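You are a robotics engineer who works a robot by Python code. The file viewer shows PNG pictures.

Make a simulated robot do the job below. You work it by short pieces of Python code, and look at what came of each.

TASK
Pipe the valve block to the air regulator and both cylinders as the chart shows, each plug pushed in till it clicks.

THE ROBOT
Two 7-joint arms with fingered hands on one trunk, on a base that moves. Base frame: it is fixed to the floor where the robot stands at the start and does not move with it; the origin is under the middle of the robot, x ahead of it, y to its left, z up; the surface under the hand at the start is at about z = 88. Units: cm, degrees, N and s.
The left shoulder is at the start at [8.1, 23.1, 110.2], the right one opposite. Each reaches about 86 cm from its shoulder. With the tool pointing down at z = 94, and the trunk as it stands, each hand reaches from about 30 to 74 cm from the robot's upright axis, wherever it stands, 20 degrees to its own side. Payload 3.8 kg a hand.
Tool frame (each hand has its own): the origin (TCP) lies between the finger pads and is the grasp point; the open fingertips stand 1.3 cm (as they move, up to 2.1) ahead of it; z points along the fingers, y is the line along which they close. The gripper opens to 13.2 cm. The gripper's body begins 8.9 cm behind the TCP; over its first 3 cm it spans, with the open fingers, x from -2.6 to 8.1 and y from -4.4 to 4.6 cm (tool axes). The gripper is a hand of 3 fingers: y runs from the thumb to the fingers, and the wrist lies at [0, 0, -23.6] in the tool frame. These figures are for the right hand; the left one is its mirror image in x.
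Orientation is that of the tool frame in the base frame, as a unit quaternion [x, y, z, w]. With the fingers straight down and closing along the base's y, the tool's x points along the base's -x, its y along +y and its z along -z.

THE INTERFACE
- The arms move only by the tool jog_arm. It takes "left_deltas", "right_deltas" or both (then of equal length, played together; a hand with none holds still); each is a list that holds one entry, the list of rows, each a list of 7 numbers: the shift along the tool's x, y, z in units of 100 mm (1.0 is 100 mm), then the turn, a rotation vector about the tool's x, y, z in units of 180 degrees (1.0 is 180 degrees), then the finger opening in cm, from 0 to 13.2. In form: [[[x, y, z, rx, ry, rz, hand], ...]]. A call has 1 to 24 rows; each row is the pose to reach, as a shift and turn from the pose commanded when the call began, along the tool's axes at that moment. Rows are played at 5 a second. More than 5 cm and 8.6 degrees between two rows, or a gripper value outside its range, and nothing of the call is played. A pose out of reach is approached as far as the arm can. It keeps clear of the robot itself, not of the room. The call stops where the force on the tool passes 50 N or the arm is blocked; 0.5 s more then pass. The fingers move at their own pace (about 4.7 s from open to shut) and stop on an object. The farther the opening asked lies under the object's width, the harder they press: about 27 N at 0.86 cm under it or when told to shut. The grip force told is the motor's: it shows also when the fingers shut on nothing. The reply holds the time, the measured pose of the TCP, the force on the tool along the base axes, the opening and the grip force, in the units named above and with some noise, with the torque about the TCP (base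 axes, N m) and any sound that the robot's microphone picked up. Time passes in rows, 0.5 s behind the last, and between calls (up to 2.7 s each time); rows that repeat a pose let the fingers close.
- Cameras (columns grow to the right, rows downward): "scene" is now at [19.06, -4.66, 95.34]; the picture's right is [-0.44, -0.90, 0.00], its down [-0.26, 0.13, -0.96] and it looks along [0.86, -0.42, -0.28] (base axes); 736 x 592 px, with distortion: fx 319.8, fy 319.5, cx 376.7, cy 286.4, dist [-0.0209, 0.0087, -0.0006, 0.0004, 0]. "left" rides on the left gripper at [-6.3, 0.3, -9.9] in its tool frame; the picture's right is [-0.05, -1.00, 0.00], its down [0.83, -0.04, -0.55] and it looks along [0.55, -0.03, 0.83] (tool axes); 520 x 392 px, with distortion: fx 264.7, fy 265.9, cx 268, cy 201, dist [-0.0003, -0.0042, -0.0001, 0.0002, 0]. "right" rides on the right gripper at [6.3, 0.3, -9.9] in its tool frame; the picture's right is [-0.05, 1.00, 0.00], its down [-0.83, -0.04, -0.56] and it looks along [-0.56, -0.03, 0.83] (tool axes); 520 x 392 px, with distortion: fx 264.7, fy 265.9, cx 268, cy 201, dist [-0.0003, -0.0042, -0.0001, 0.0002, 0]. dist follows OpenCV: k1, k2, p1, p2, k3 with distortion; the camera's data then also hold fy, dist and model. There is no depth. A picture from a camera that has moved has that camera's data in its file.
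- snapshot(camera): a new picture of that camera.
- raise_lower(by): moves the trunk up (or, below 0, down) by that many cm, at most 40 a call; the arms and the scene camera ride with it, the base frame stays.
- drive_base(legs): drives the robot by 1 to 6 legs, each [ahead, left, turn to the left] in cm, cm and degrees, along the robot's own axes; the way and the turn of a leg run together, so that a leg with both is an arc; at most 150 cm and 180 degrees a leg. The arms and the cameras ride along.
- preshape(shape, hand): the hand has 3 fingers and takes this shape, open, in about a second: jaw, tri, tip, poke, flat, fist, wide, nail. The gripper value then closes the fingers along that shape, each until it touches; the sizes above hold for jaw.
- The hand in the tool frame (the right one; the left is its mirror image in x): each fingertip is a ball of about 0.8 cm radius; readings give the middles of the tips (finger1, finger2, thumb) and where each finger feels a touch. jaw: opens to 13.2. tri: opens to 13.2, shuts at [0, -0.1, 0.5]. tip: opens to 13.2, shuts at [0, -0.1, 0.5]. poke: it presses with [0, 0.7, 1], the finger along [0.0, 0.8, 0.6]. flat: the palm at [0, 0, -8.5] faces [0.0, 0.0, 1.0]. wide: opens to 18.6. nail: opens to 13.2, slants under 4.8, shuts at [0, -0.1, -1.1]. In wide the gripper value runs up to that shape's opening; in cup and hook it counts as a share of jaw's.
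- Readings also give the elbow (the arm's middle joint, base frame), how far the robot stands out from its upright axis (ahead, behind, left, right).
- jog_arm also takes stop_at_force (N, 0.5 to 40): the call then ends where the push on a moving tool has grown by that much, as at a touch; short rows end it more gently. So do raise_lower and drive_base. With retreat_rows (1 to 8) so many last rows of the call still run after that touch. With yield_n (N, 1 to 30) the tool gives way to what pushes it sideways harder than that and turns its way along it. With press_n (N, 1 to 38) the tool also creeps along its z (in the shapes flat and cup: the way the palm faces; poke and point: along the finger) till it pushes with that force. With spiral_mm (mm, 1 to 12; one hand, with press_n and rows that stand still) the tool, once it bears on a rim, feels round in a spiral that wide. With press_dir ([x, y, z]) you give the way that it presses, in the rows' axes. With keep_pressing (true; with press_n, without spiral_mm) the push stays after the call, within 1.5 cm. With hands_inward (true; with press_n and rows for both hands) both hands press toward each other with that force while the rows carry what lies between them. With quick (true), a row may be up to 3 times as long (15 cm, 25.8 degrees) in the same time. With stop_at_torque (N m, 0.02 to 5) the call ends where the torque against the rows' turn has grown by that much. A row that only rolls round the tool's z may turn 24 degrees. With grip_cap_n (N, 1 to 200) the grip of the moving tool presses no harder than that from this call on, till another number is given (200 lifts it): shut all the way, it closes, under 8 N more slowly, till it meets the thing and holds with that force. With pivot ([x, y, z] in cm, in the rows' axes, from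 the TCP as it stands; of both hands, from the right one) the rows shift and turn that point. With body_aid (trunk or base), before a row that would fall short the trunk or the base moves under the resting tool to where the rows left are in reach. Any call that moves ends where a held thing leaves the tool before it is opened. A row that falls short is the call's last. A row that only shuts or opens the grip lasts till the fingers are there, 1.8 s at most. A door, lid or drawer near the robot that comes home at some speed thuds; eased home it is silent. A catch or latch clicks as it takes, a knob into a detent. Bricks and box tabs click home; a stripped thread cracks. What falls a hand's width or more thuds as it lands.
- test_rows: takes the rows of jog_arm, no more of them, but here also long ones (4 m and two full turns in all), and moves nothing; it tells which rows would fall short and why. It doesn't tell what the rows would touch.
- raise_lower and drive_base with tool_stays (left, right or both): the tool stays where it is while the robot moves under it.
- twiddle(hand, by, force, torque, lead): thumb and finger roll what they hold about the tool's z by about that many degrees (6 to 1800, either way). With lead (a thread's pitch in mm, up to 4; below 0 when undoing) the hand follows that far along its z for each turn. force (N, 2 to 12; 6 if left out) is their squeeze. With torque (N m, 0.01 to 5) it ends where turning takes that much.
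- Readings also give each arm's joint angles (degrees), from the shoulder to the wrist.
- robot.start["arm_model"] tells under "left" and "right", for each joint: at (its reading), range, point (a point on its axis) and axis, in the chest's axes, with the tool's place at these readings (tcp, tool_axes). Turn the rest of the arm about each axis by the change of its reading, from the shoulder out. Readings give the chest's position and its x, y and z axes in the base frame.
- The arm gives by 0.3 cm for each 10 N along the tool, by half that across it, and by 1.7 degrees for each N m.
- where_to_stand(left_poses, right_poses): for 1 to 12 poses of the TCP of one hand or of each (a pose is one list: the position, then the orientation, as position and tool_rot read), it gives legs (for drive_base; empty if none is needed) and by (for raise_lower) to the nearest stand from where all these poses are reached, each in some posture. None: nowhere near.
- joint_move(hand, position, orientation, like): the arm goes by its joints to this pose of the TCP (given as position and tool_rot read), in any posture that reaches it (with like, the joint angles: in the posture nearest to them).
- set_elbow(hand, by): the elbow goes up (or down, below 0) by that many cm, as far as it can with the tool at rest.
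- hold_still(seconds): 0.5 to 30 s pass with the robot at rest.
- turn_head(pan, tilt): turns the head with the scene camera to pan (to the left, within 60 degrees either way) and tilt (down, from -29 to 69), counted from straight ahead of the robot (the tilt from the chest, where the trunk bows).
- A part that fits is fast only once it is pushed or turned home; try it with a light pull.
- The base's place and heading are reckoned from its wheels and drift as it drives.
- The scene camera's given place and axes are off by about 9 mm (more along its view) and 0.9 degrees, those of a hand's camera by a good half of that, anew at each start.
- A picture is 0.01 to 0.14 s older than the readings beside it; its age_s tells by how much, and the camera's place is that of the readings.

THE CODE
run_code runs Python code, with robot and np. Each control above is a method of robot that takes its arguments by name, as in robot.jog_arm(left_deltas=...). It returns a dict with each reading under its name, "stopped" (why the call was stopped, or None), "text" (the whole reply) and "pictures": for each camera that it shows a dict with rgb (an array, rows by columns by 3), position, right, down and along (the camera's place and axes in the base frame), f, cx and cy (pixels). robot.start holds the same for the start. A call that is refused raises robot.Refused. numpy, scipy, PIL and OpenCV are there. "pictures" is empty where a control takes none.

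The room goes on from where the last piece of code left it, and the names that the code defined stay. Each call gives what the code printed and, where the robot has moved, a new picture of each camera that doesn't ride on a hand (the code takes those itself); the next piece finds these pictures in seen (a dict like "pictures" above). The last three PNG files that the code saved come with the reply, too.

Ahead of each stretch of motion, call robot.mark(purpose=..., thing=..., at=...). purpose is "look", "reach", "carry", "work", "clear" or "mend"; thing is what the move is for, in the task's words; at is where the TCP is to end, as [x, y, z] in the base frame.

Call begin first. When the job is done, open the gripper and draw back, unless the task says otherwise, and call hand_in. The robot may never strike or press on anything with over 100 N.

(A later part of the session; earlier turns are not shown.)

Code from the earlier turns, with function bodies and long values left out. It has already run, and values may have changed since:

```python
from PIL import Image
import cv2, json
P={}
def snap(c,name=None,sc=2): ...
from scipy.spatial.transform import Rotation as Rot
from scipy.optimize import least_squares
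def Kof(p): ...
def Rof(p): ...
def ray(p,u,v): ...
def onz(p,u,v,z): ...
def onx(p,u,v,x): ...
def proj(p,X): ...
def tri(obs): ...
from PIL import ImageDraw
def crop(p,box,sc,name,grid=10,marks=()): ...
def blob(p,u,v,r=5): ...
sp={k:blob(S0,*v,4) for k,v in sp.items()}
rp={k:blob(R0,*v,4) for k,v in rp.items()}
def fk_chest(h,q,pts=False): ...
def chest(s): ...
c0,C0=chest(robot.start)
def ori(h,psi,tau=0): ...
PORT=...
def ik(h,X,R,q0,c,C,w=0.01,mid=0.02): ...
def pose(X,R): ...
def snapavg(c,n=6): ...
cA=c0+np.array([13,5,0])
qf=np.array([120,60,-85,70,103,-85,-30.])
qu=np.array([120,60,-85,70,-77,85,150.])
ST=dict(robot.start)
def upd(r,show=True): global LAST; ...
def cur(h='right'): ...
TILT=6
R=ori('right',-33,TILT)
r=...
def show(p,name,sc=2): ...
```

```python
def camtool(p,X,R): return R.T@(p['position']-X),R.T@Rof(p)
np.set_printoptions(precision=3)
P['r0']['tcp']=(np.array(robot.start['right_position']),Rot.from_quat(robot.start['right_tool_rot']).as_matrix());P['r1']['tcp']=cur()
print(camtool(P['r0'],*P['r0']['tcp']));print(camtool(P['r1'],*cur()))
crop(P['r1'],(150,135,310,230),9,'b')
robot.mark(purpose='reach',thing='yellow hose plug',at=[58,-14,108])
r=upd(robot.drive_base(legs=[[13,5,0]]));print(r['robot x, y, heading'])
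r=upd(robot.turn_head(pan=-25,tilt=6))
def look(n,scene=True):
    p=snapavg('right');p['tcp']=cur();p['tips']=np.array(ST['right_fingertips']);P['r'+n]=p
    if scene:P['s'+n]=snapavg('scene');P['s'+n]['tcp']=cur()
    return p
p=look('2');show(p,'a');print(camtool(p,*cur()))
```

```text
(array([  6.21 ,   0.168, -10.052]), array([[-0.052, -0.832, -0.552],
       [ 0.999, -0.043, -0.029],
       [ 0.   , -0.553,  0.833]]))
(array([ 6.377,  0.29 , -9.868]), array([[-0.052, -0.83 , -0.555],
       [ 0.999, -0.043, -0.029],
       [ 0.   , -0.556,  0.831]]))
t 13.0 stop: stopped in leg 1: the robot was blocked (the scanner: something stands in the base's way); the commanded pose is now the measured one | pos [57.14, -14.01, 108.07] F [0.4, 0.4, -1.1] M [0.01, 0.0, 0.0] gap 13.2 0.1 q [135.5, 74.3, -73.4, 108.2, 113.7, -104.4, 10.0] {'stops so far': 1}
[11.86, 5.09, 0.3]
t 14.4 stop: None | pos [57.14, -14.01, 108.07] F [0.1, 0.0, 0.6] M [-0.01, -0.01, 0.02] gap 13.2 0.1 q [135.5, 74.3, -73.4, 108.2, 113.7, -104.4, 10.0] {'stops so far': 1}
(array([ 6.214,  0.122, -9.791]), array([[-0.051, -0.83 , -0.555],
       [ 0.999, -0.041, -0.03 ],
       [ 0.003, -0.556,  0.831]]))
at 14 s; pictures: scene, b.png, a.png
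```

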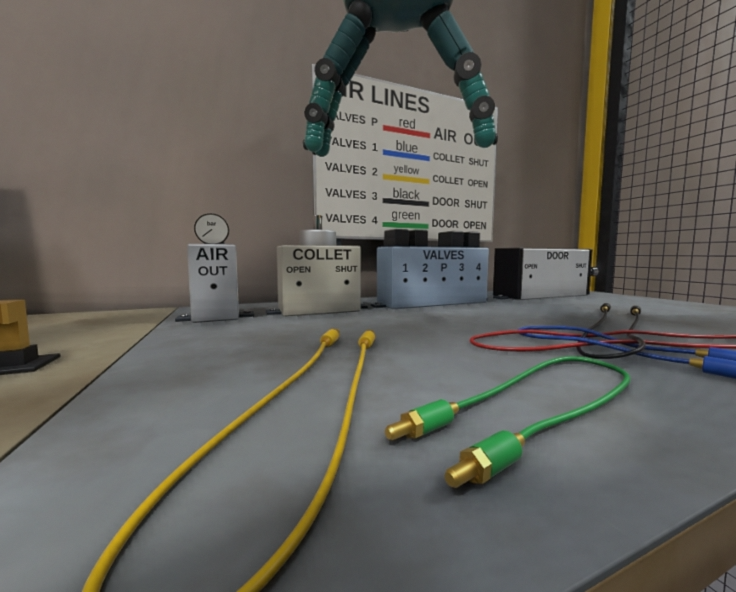

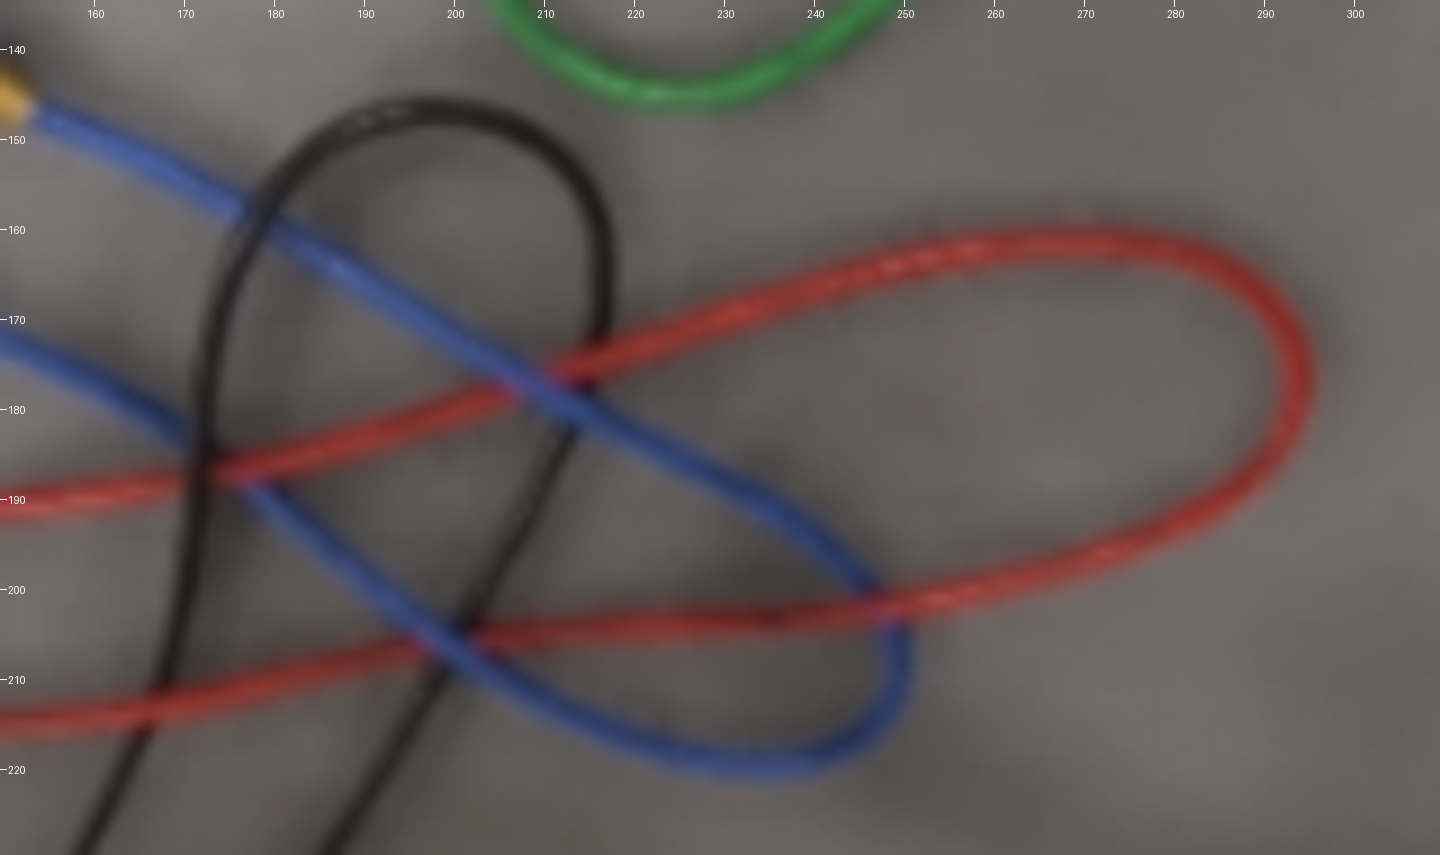

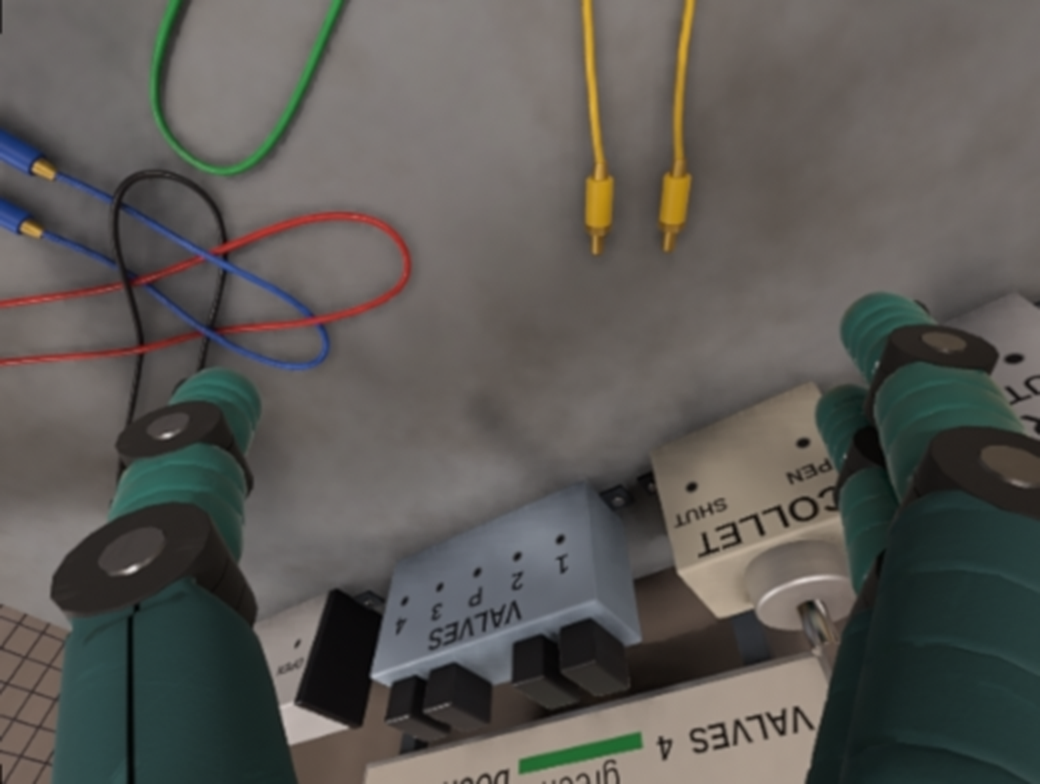

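```python
P['r0']['tips']=P['r1']['tips']=np.array(robot.start['right_fingertips'])
for k in('r0','r1','s0','s1','s2'):P[k]['stand']=0
# s2 was overwritten after the drive
P['s2']['stand']=1;P['r2']['stand']=1
PT={k:np.array([*v,92.6]) for k,v in PORT.items()}
def darkfind(p,uv,s=7):
    g=p['rgb'].astype(np.float32).mean(2);d=cv2.GaussianBlur(g,(0,0),1.3)-cv2.GaussianBlur(g,(0,0),3.5)
    u,v=int(round(uv[0])),int(round(uv[1]))
    w=d[v-s:v+s+1,u-s:u+s+1];i=np.unravel_index(w.argmin(),w.shape);return (u-s+i[1],v-s+i[0])
OBS={}
OBS['r0']={k:blob(P['r0'],*v,4) for k,v in rp.items()}
OBS['s0']={k:blob(P['s0'],*v,4) for k,v in sp.items()}
g=dict(r1=dict(CS=(408,272),V1=(343,293),V2=(322,300),VP=(302,307),V3=(283,313),V4=(265,319),DO=(210,337),DS=(159,353)),
 r2=dict(AIR=(507,179),CO=(401,221),CS=(346,243),V1=(280,269),V2=(258,278),VP=(238,286),V3=(220,293),V4=(202,300),DO=(148,321)),
 s1=dict(AIR=(398,317),CO=(461,318),CS=(504,319),V1=(566,320),V2=(590,320),VP=(614,320),V3=(639,321),V4=(664,321)),
 s2=dict(AIR=(213,286),CO=(298,283),CS=(346,282),V1=(405,280),V2=(425,279),VP=(443,279),V3=(461,278),V4=(478,278),DO=(530,276),DS=(580,274)))
for n,d in g.items(): OBS[n]={k:blob(P[n],*v,7 if (n,k)==('r2','AIR') else 5 if k in('AIR','CO') else 4) for k,v in d.items()}
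crop(P['r2'],(280,65,360,140),14,'a',5)
crop(P['r1'],(365,130,440,190),14,'b',5)
crop(P['r0'],(395,135,485,240),10,'c',5)
```

```text
at 14 s; pictures: a.png, b.png, c.png
```

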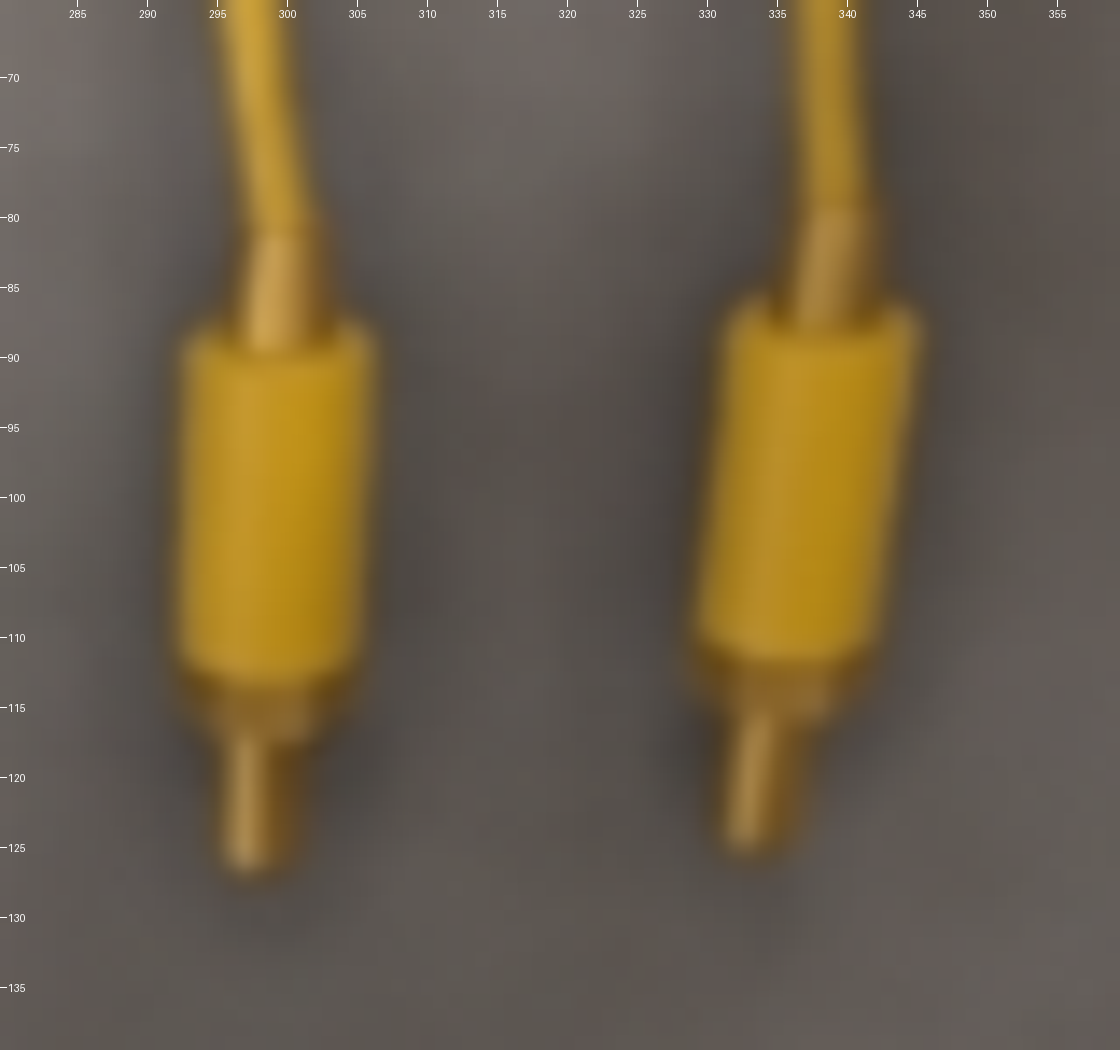

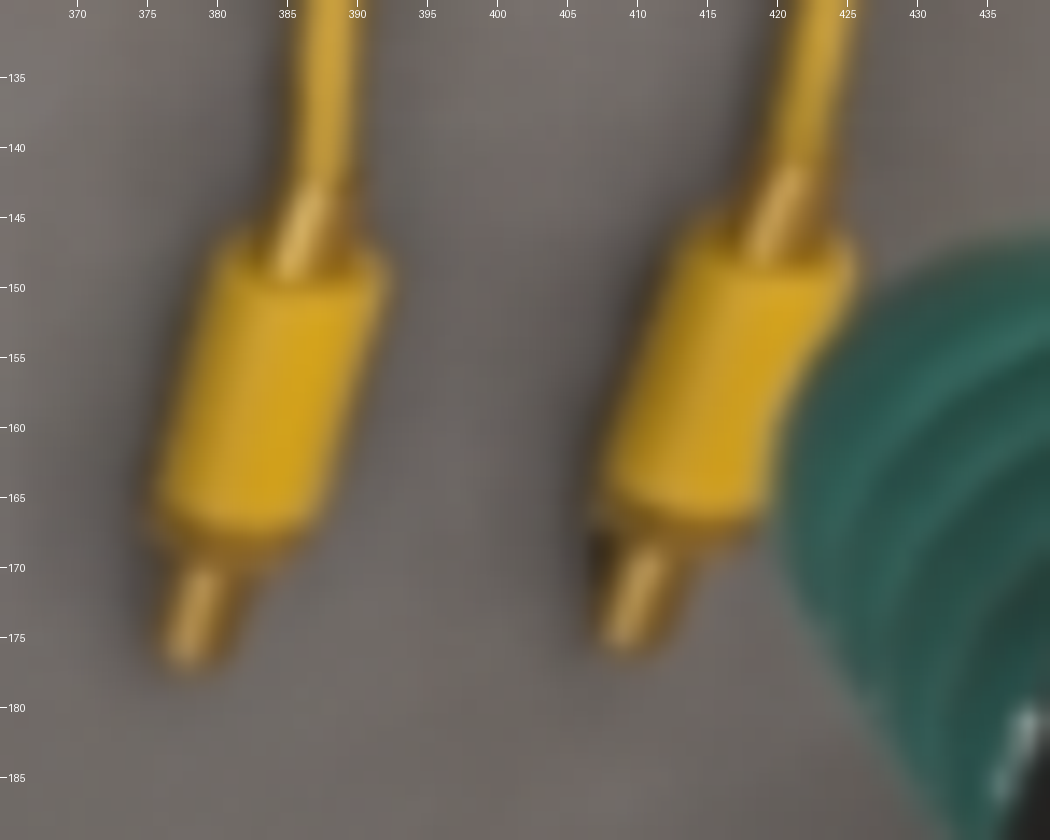

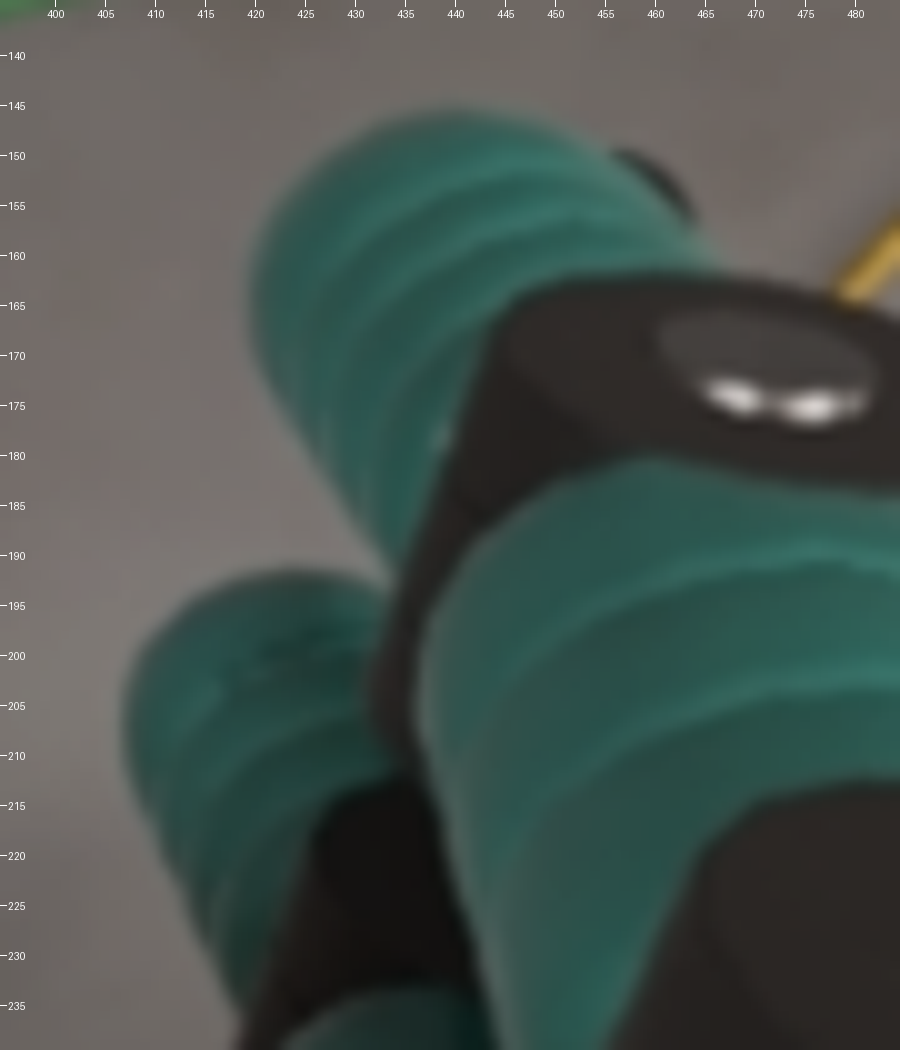

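```python
from scipy.ndimage import map_coordinates
OBS['r2'].update(y1t=(333.3,126),y1b=(339,79),y2t=(298,127.3),y2b=(299.7,80.7))
OBS['r1'].update(y1t=(409.3,176),y1b=(422,141),y2t=(378.2,177.3),y2b=(387.7,142.5))
PT.update(y1t=np.array([65.7,-10.7,88.6]),y1b=np.array([61.5,-8,88.6]),y2t=np.array([63,-14,88.6]),y2b=np.array([59,-11,88.6]))
CT0=np.array([6.3,0.27,-9.9]);CR0=Rot.from_matrix(np.array([[-0.052,-0.8307,-0.554],[0.9986,-0.0425,-0.0295],[0.001,-0.555,0.832]])).as_matrix()
def toolcam(x=np.zeros(6)):
    R=CR0@cv2.Rodrigues(np.radians(x[3:6]))[0];p=dict(P['r0']);p.update(position=CT0+x[:3],right=R[:,0],down=R[:,1],along=R[:,2]);return p
def sil(p,i,cen,a0,a1):
    g=p['rgb'].astype(float);ch=(g[...,1]-g[...,0])/(g.sum(2)/3+20);out=[]
    for a in np.radians(np.linspace(a0,a1,9)):
        t=np.arange(6,32,.25);u=cen[0]+t*np.cos(a);v=cen[1]-t*np.sin(a)
        c=map_coordinates(ch,[v,u],order=1);j=np.argmax(c<0.06)
        if j>0:out.append((u[j],v[j]))
    return [(p['tips'][i],o) for o in out]
SIL=sil(P['r0'],0,(441,166),70,200)+sil(P['r0'],1,(425,209),75,195)+sil(P['r0'],2,(109,203),-10,120)
def corr(p,x):
    q=dict(p);R=Rof(p);hand=p['f']<300
    c=x[:6] if hand else x[6:12]
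    o=np.array(p['position'],float)+(R@CR0.T@c[:3] if hand else R@c[:3]);R=R@cv2.Rodrigues(np.radians(c[3:]))[0]
    q.update(position=o,right=R[:,0],down=R[:,1],along=R[:,2]);return q
def shiftcam(q,t,rv,cen):
    Q=cv2.Rodrigues(np.radians(np.array(rv,float)))[0];R=Q@Rof(q);q=dict(q)
    q.update(position=Q@(q['position']-cen)+cen+t,right=R[:,0],down=R[:,1],along=R[:,2]);return q
CAL=np.zeros(12)
def BA(cs=1,sp_=0.07,sr=0.08,verbose=True):
    global CAL,VIEW,BALL
    names=list(OBS);keys=sorted({k for n in names for k in OBS[n]})
    sts=sorted({P[n]['stand'] for n in names}-{cs})
    i1=13+3*len(sts);i2=i1+6*len(names)
    x0=np.r_[CAL,0.8,np.zeros(i2-13),np.concatenate([PT[k] for k in keys])]
    def cam(x,j):
        p=P[names[j]];q=corr(p,x);v=x[i1+6*j:i1+6*j+6];q=shiftcam(q,v[:3],v[3:],q['position'])
        if p['stand']!=cs:
            d=x[13+3*sts.index(p['stand']):][:3];q=shiftcam(q,[d[0],d[1],0],[0,0,d[2]],np.array([6,0,0.]))
        return q
    und=cv2.undistortPoints(np.array([[s[1] for s in SIL]],float),Kof(P['r0']),P['r0']['dist'])[:,0] if len(SIL)>1 else None
    und=cv2.undistortPoints(np.array([s[1] for s in SIL],float)[:,None],Kof(P['r0']),P['r0']['dist'])[:,0]
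    und=np.c_[und,np.ones(len(und))];und/=np.linalg.norm(und,axis=1)[:,None];SC=np.array([s[0] for s in SIL])
    def f(x,rep=False):
        X=x[i2:].reshape(-1,3);r=[x[:3]/.35,x[3:6]/.35,x[6:9]/.6,x[9:12]/.6,[(x[12]-.8)/.05],x[13:i1]/.5,(x[i1:i2].reshape(-1,6)/([sp_]*3+[sr]*3)).ravel()]
        for j,n in enumerate(names):
            ks=list(OBS[n]);e=np.atleast_2d(proj(cam(x,j),X[[keys.index(k) for k in ks]]))-np.array([OBS[n][k] for k in ks])
            r.append((e/np.array([.25 if k in PORT else .7 for k in ks])[:,None]).ravel())
            if rep:print(n,'px',np.abs(e).max().round(2),x[i1+6*j:i1+6*j+6].round(2))
        t=toolcam(x);e=np.linalg.norm(np.cross(SC-t['position'],und@Rof(t).T),axis=1)-x[12];r.append(e/.08)
        if rep:print('sil',e.std().round(3),np.abs(e).max().round(3))
        return np.concatenate(r)
    s=least_squares(f,x0,loss='soft_l1',f_scale=2);x=s.x;CAL=x[:12];BALL=x[12]
    sd=np.sqrt(np.diag(np.linalg.pinv(s.jac.T@s.jac)))
    for i,k in enumerate(keys):PT[k]=x[i2+3*i:i2+3*i+3]
    VIEW={n:cam(x,j) for j,n in enumerate(names)}
    print('cal',x[:i1].round(2),'\nsd',sd[:i1].round(2))
    if verbose:
        f(x,True)
        for i,k in enumerate(keys):print(k,PT[k].round(2),sd[i2+3*i:i2+3*i+3].round(2))
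BA()
crop(P['r0'],(70,130,490,250),3,'a',20,marks=[s[1] for s in SIL]+list(proj(toolcam(CAL),P['r0']['tips'])))
```

```text
cal [ 0.35 -0.03  0.05 -0.5   0.01 -0.08  0.43 -0.25  0.22  0.13  0.26 -0.17  0.81  0.07  0.12 -0.  ] 
sd [0.05 0.06 0.08 0.2  0.18 0.14 0.13 0.22 0.13 0.18 0.16 0.17 0.03 0.12 0.15 0.12]
r0 px 0.05 [ 0.01  0.02  0.03  0.03 -0.04  0.01]
s0 px 0.05 [-0.01  0.01 -0.01  0.01  0.02  0.  ]
r1 px 0.17 [ 0.01 -0.05 -0.03 -0.    0.02 -0.03]
r2 px 0.15 [-0.    0.04 -0.   -0.01  0.    0.01]
s1 px 0.06 [-0.01  0.02  0.02 -0.   -0.02  0.02]
s2 px 0.08 [ 0.   -0.04  0.    0.   -0.   -0.02]
sil 0.038 0.075
AIR [80.53  1.79 93.04] [0.21 0.13 0.18]
CO [80.14 -9.91 93.03] [0.19 0.12 0.18]
CS [ 79.86 -17.51  93.02] [0.17 0.12 0.18]
DO [ 78.5  -58.32  92.97] [0.2  0.22 0.22]
DS [ 77.98 -74.45  92.95] [0.3  0.38 0.25]
V1 [ 79.51 -28.21  93.01] [0.16 0.14 0.18]
V2 [ 79.37 -32.22  93.  ] [0.16 0.15 0.18]
V3 [ 79.1  -40.25  92.99] [0.17 0.16 0.19]
V4 [ 78.96 -44.26  92.99] [0.18 0.18 0.19]
VP [ 79.24 -36.23  93.  ] [0.17 0.16 0.18]
y1b [61.51 -8.55 88.88] [0.21 0.11 0.35]
y1t [ 65.67 -11.29  88.88] [0.27 0.11 0.38]
y2b [ 59.35 -11.85  88.82] [0.18 0.1  0.34]
y2t [ 63.48 -14.61  88.87] [0.24 0.11 0.36]
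at 14 s; pictures: a.png
```

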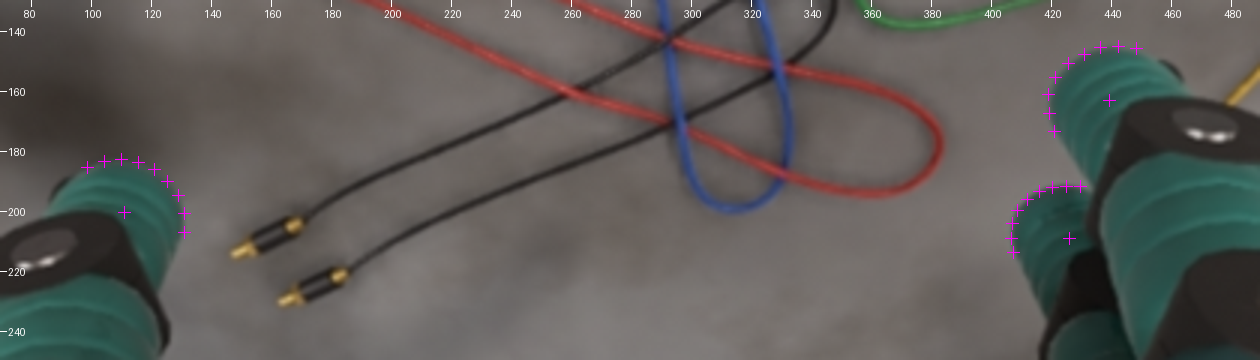

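```python
from scipy.interpolate import PchipInterpolator
np.set_printoptions(precision=2)
def tcp_of(p):
    R=Rot.from_matrix(Rof(p)@CR0.T).as_matrix();return np.array(p['position'])-R@CT0,R
def now(): return tcp_of(robot.snapshot(camera='right')['pictures']['right'])
def hd(R): return np.degrees(np.arctan2(-R[1,0],-R[0,0]))
def tl(R): return np.degrees(np.arcsin(-R[2,0]))
GAP=13.2;PSI=-33.
def row(X0,R0,X,R,g): return [float(a) for a in np.r_[R0.T@(X-X0)/10,Rot.from_matrix(R0.T@R).as_rotvec()/np.pi,g]]
def plan(wps,step=2.5,astep=7.,nmin=2):
    """wps: (xyz, heading, tilt, gap); smooth path through them"""
    X0,R0=now();ps=hd(R0);ps+=360*round((PSI-ps)/360)
    W=np.array([[*X0,ps,tl(R0),GAP]]+[[*w[0],w[1],w[2],w[3]] for w in wps],float)
    D=np.diff(W,axis=0)
    T=np.maximum.reduce([np.linalg.norm(D[:,:3],axis=1)/step,np.hypot(D[:,3],D[:,4])/astep,np.abs(D[:,5])/.56,np.full(len(D),.5)])
    T=np.r_[0,np.cumsum(T)];F=PchipInterpolator(T,W);n=max(nmin,int(np.ceil(T[-1]))+1)
    while True:
        v=np.minimum(1,np.minimum(np.arange(1,n+1),np.arange(n,0,-1))/2.5);t=np.cumsum(v)/v.sum()*T[-1]
        Q=F(t);d=np.diff(np.vstack([W[0],Q]),axis=0)
        if np.linalg.norm(d[:,:3],axis=1).max()<min(4.7,step*1.4) and np.hypot(d[:,3],d[:,4]).max()<8.1:return Q
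        n+=1
def test(wps,**k):
    Q=plan(wps,**k);X0,R0=now();i=np.unique(np.linspace(0,len(Q)-1,min(24,len(Q))).round().astype(int))
    print(len(Q),'rows;',robot.test_rows(right_deltas=[[row(X0,R0,q[:3],ori('right',q[3],q[4]),q[5]) for q in Q[i]]])['text'])
def go(wps,step=2.5,astep=7.,nmin=2,**kw):
    global GAP,PSI
    Q=plan(wps,step,astep,nmin)
    for part in np.array_split(Q,int(np.ceil(len(Q)/24))):
        X0,R0=now()
        r=upd(robot.jog_arm(right_deltas=[[row(X0,R0,q[:3],ori('right',q[3],q[4]),float(np.clip(q[5],0,13.2))) for q in part]],**kw))
        GAP=float(part[-1][5]);PSI=float(part[-1][3])
        if r['stopped']:break
    X,R=now();print('  at',X,'hd %.2f tilt %.2f roll %.2f'%(hd(R),tl(R),np.degrees(R[2,1])),'err',X-Q[-1][:3])
    return r
def unit(a): return np.array([np.cos(np.radians(a)),np.sin(np.radians(a)),0])
def gtcp(tip,psi,s=3.4,z=88.97):
    G=np.array(tip,float)-s*unit(psi);G[2]=z
    return G-ori('right',psi,TILT)@np.array([0,-0.05,0.8])
d=PT['y1t']-PT['y1b'];psi=np.degrees(np.arctan2(d[1],d[0]));X=gtcp(PT['y1t'],psi);print(psi,X)
w=[(X+[0,0,3],psi,TILT,2.6)]
test(w)
robot.mark(purpose='reach',thing='yellow hose plug',at=X.tolist())
go(w);print(ST['right_fingertips'])
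p=look('3');show(p,'a')
```

```text
-33.35175936071071 [62.79 -9.33 89.77]
20 rows; every row is in reach
right fingertips at the last pose, as now bent (base frame): [[65.8, -2.4, 92.1], [67.8, -3.7, 92.4], [58.6, -15.5, 92.4]]
t 18.8 stop: None | pos [62.69, -9.12, 92.7] F [0.2, -0.6, 0.1] M [0.0, 0.01, 0.02] gap 2.71 0.0 q [120.9, 62.9, -80.4, 106.2, 97.6, -89.0, 13.4] {"right joints allow a turn about the tool's z of": [160.0, -180.0], 'stops so far': 1}
  at [62.71 -9.18 92.77] hd -33.44 tilt 6.15 roll -0.02 err [-0.08  0.15  0.01]
[[1.26, 1.97, 0.46], [-1.15, 1.96, 0.39], [-0.04, -2.0, 0.28]]
at 19 s; pictures: scene, a.png
```

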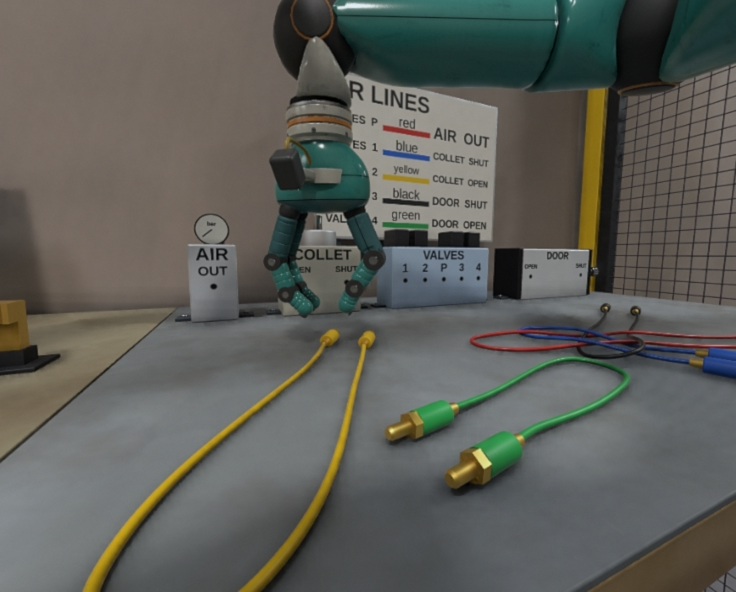

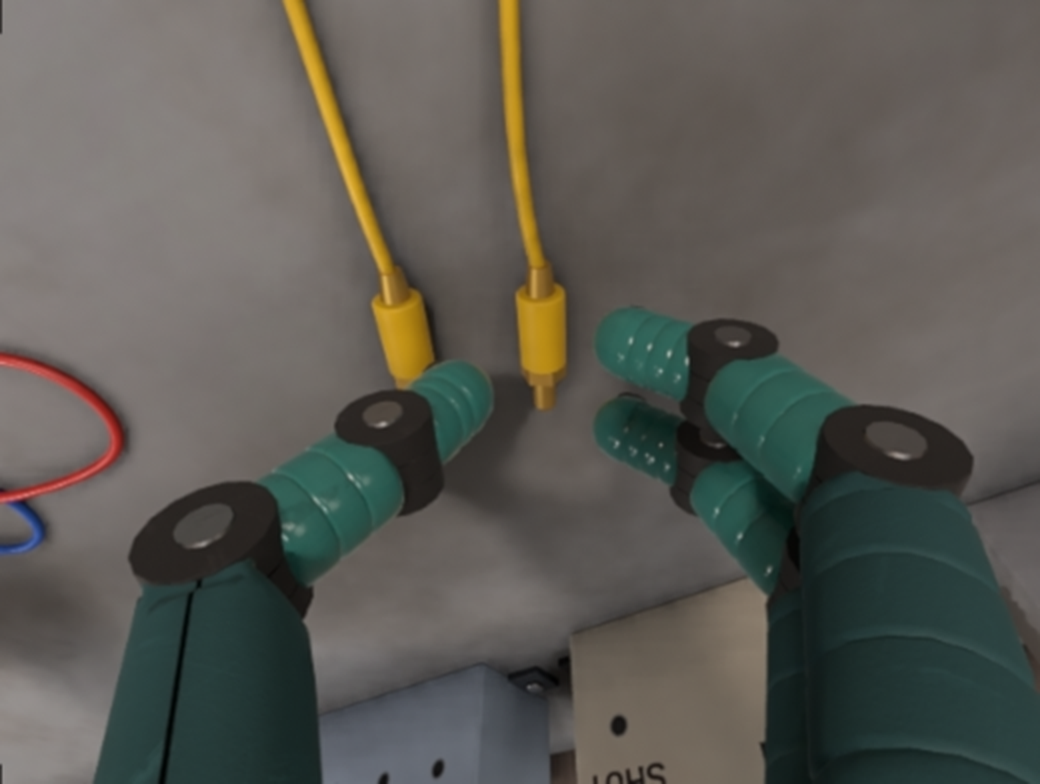

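```python
P['r3']['stand']=P['s3']['stand']=1
p=P['r3'];t=toolcam(CAL);cs=proj(t,p['tips']);print(cs)
S3=sil(p,0,cs[0],90,230)+sil(p,1,cs[1],120,230)+sil(p,2,cs[2],-30,120)
crop(p,(180,120,350,240),8,'a',5,marks=[s[1] for s in S3]+list(cs)+list(proj(corr(p,CAL),[PT['y1t'],PT['y1b'],PT['y2b']])))
crop(P['s2'],(375,385,535,500),8,'b',5)
```

```text
[[314.44 168.27]
 [312.05 213.8 ]
 [227.13 199.32]]
at 19 s; pictures: a.png, b.png
```

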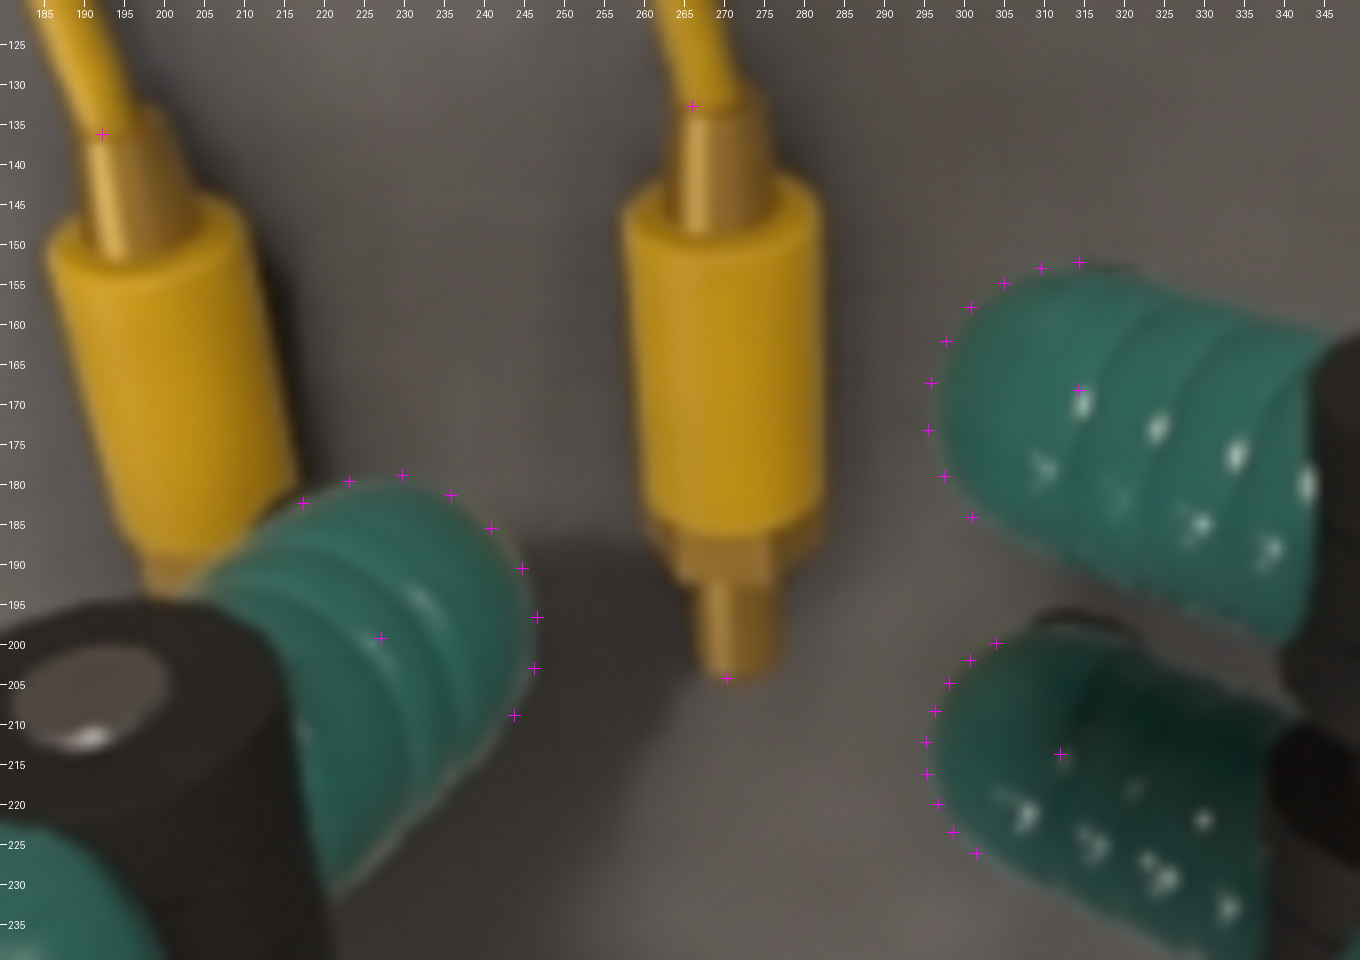

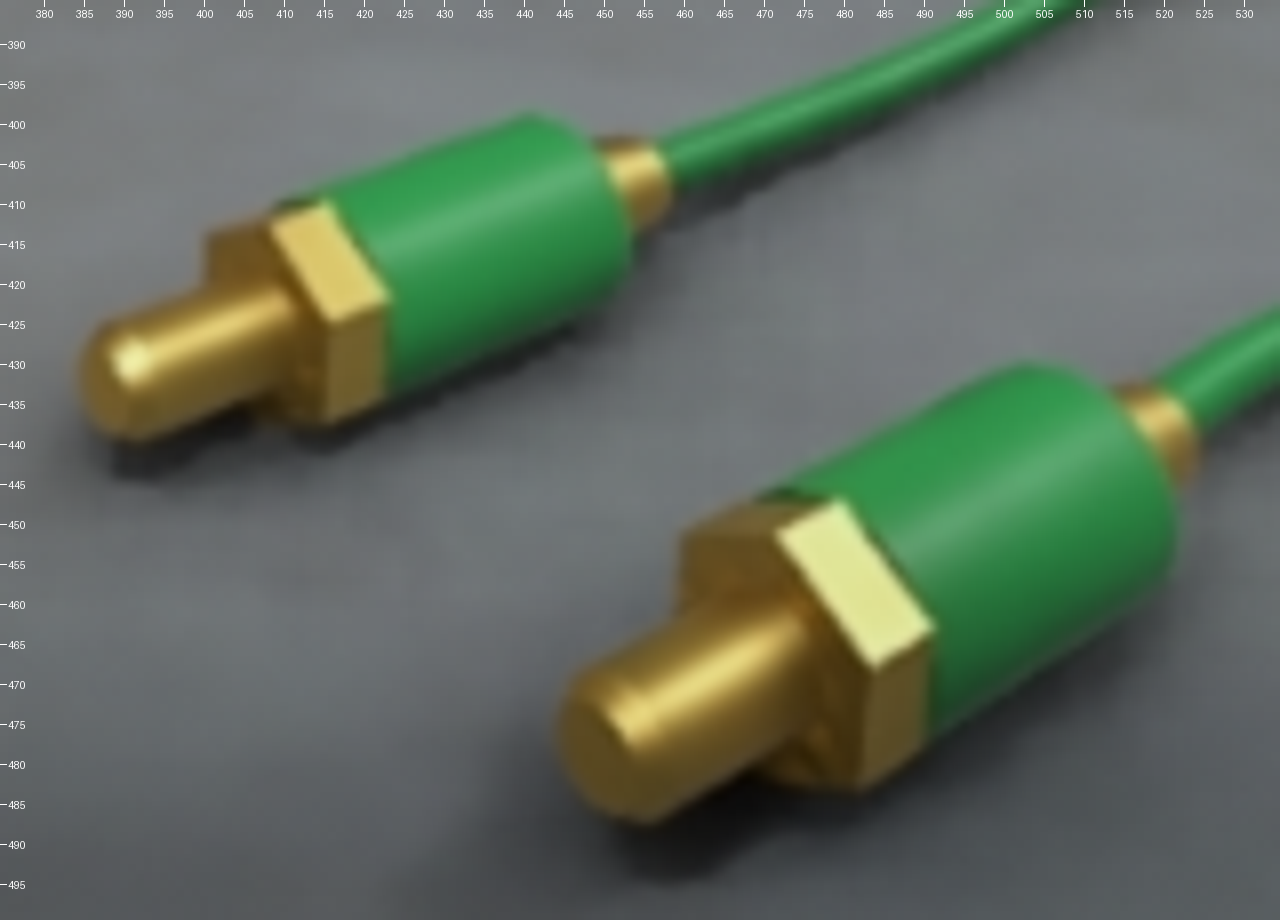

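```python
SIL+=S3
def addports(n,keys=None,r=None):
    p=P[n];q=corr(p,CAL);OBS.setdefault(n,{})
    for k in keys:
        uv=proj(q,PT[k]);dist=(PT[k]-q['position'])@q['along'];rr=r or int(np.ceil(.42*p['f']/dist*1.25+2.2))
        try:
            b=blob(p,*darkfind(p,uv,3),rr);OBS[n][k]=b;print(k,(b-uv).round(1),end='; ')
        except Exception as e: print(k,'fail',end='; ')
    print()
addports('r3',['CS']);OBS['r3']['V1']=blob(P['r3'],218,384,6)
OBS['r3'].update(y1t=(271.6,203.3),y1b=(268.7,131.5),y2b=(194.5,135))
BA(verbose=False)
for k in('y1t','y1b','y2b','CO','CS'):print(k,PT[k])
q=VIEW['r3'];za=88.75
tip=onz(q,271.5,204.3,za+.22)
for n,uv,z in[('hexfront',(270.3,192.3),.6),('slfront',(270.6,186.3),.7),('slrear',(269.6,146.3),0),('tail',(268.7,131.5),0)]:
    X=onz(q,*uv,za+z);print(n,X,np.linalg.norm((X-tip)[:2]).round(2))
print('dia',np.linalg.norm(onz(q,257.5,147,za)-onz(q,282.2,146,za)),'stem',np.linalg.norm(onz(q,266.3,196,za)-onz(q,277,196,za)))
```

```text
CS [1.3 0.8]; 
cal [ 0.36 -0.11  0.08 -0.5   0.19 -0.11  0.46 -0.3   0.22  0.12  0.15 -0.09  0.84  0.06  0.1   0.04] 
sd [0.04 0.04 0.06 0.18 0.15 0.13 0.12 0.2  0.12 0.18 0.15 0.16 0.02 0.11 0.15 0.12]
y1t [ 65.62 -11.22  88.87]
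y1b [61.52 -8.47 88.8 ]
y2b [ 59.36 -11.8   88.73]
CO [80.06 -9.81 93.09]
CS [ 79.8  -17.39  93.07]
hexfront [ 64.51 -10.53  89.35] 1.28
slfront [ 64.09 -10.21  89.45] 1.81
slrear [62.27 -8.95 88.75] 4.02
tail [61.54 -8.48 88.75] 4.9
dia 1.36112928216062 stem 0.6809705715587564
at 19 s; pictures: none, as the robot has not moved
```

```python
TILT=5;ZA=88.75
def gtcp(tip,psi,s=3.12,z=89.45):
    X=np.array(tip,float)-s*unit(psi)-ori('right',psi,TILT)@np.array([0,-0.04,0.45]);X[2]=z;return X
def hdg(a,b): d=np.array(a)-np.array(b);return float(np.degrees(np.arctan2(d[1],d[0])))
PLUG=[(0,.22),(.12,.32),(1.3,.32),(1.3,.66),(1.8,.69),(4.0,.69),(4.0,.4),(4.9,.3)]
def overlay(p,q,plugs,box,sc,name,marks=(),grid=5):
    crop(p,box,sc,name,grid,marks);im=Image.open(name+'.png');d=ImageDraw.Draw(im)
    T=lambda X:[tuple((a-np.array(box[:2])+.5)*sc) for a in np.atleast_2d(proj(q,X))]
    for tip,ax in plugs:
        e1=np.cross(ax,q['position']-tip);e1/=np.linalg.norm(e1);e2=np.cross(e1,ax)
        for i,(s,r) in enumerate(PLUG):
            if i in(1,2,6):continue
            a=np.linspace(0,2*np.pi,33) if i in(0,5,7) else np.linspace(0,np.pi,17)
            for x,y in T(tip-s*ax+r*(np.outer(np.cos(a),e1)+np.outer(np.sin(a),e2))):d.ellipse([x-1,y-1,x+1,y+1],fill='white')
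        for sg in(1,-1):d.line(T(np.array([tip-s*ax+sg*r*e1 for s,r in PLUG])),fill='cyan')
    im.save(name+'.png')
rear=onz(q,269.6,146.3,ZA);psi=hdg(tip,onz(q,268.7,131.5,ZA));tip=rear+4.0*unit(psi);print(psi,tip)
X=gtcp(tip,psi)
go([(X+[0,0,1.3],psi,TILT,2.3),(X,psi,TILT,2.3)],step=.5,stop_at_force=4)
print(ST['right_fingertips'],[k for k in LAST if 'touch' in k])
p=look('4');overlay(p,corr(p,CAL),[(tip,unit(psi))],(190,130,350,270),8,'a')
```

```text
-34.02791979197662 [ 65.58 -11.19  88.75]
t 20.6 stop: None | pos [63.06, -9.33, 89.4] F [0.4, -0.3, 1.8] M [0.01, 0.0, -0.02] gap 2.39 0.0 q [118.4, 62.3, -82.6, 105.7, 95.7, -85.6, 13.2] {'right_touch': [[1.6, 1.71, 1.38], None, None], "right joints allow a turn about the tool's z of": [160.0, -180.0], 'stops so far': 1}
  at [63.12 -9.3  89.54] hd -33.86 tilt 5.11 roll -0.01 err [0.13 0.09 0.09]
[[1.19, 1.87, 0.57], [-1.16, 1.98, 0.49], [0.08, -2.12, 0.37]] ['right_touch']
at 21 s; pictures: scene, a.png
```

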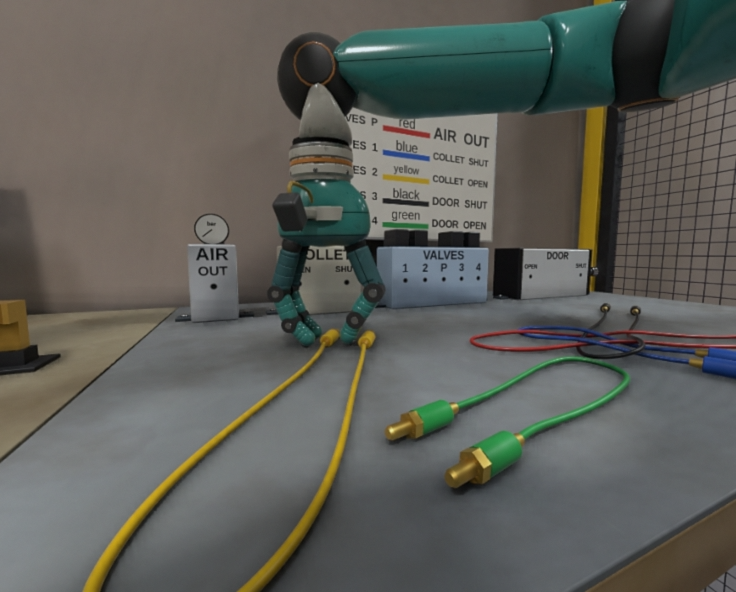

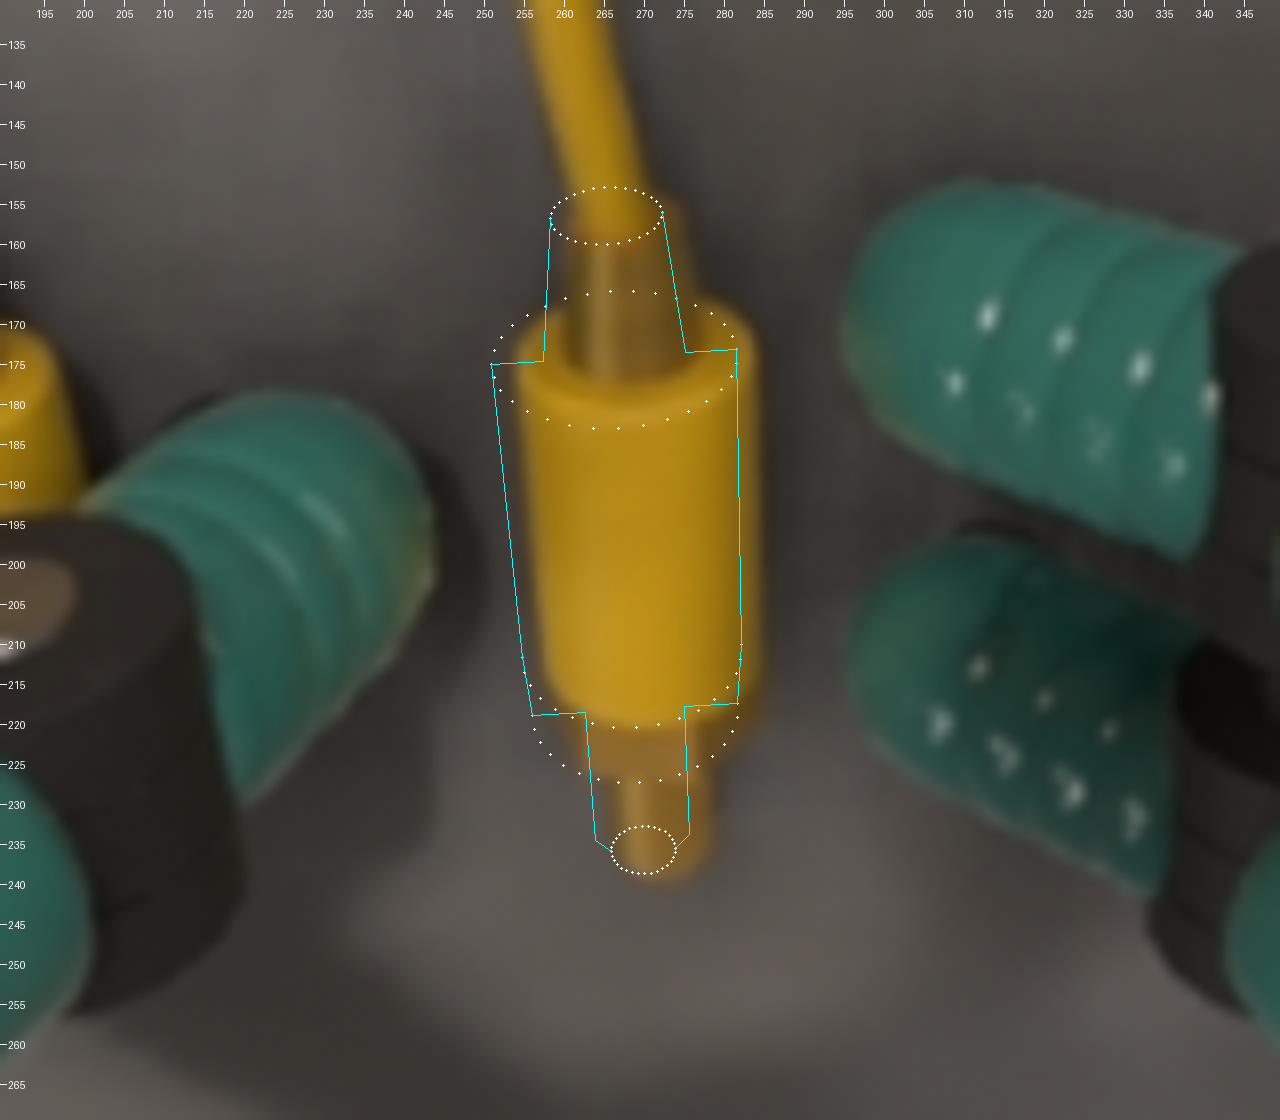

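```python
def meas():
    Xc,Rc=tcp_of(robot.snapshot(camera='right')['pictures']['right']);Xr,Rr=cur()
    return (Xc+Xr)/2,Rot.from_matrix([Rc,Rr]).mean().as_matrix()
def blend(a,b,g): return a[0]+g*(b[0]-a[0]),Rot.from_matrix([a[1],b[1]]).mean([1-g+1e-9,g+1e-9]).as_matrix()
CMD=blend((X,ori('right',psi,TILT)),meas(),.6)
def now(): return CMD
def go(wps,step=2.5,astep=7.,nmin=2,gain=.3,hold=0,**kw):
    global GAP,PSI,CMD
    Q=plan(wps,step,astep,nmin)
    if hold:Q=np.vstack([Q]+[Q[-1]]*hold)
    for part in np.array_split(Q,int(np.ceil(len(Q)/24))):
        r=upd(robot.jog_arm(right_deltas=[[row(*CMD,q[:3],ori('right',q[3],q[4]),float(np.clip(q[5],0,13.2))) for q in part]],**kw))
        q=part[-1];GAP=float(q[5]);PSI=float(q[3]);CMD=(q[:3].copy(),ori('right',q[3],q[4]))
        if r['stopped']:break
    X,R=M=meas();e=X-Q[-1][:3]
    CMD=blend(CMD,M,1 if (r['stopped'] or np.linalg.norm(e)>1) else gain)
    print('  at',X,'hd %.2f tilt %.2f roll %.2f'%(hd(R),tl(R),np.degrees(R[2,1])),'err',e)
    return r
def grip(g,n=1,**kw):
    global GAP
    GAP=g;r=upd(robot.jog_arm(right_deltas=[[[0,0,0,0,0,0,g]]*n],**kw));print('  tips',r['right_fingertips']);return r
STAND=1
def look(n,scene=True):
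    p=snapavg('right',4);p['tcp']=cur();p['tips']=np.array(ST['right_fingertips']);p['stand']=STAND;p['cmd']=CMD
    X,R=blend(CMD,meas(),.3 if np.linalg.norm(ST['right_wrist_force'])<3 else 1)
    p['est']=(X,R);Q=R@CR0;p.update(position=X+R@CT0,right=Q[:,0],down=Q[:,1],along=Q[:,2]);P['r'+n]=p
    if scene:P['s'+n]=snapavg('scene',4);P['s'+n]['stand']=STAND
    return p
robot.mark(purpose='reach',thing='yellow hose plug',at=CMD[0].tolist())
grip(0,2)
p=look('5');overlay(p,corr(p,CAL),[(tip,unit(psi))],(200,140,340,255),7,'a')
```

```text
t 22.5 stop: None | pos [63.02, -9.3, 89.64] F [0.1, 0.7, 5.1] M [-0.06, -0.04, 0.03] gap 0.73 5.2 q [118.5, 62.3, -82.6, 105.8, 95.7, -85.6, 13.3] {'right_mean force': [0.41, 1.25, 3.53], 'right_touch': [[0.89, 0.54, 0.78], [-1.12, 0.43, 0.67], [0.0, -0.61, 0.65]], "right joints allow a turn about the tool's z of": [160.0, -180.0], 'stops so far': 1}
  tips [[1.2, 0.96, 0.45], [-1.22, 0.89, 0.52], [-0.04, -1.05, 0.31]]
at 23 s; pictures: scene, a.png
```

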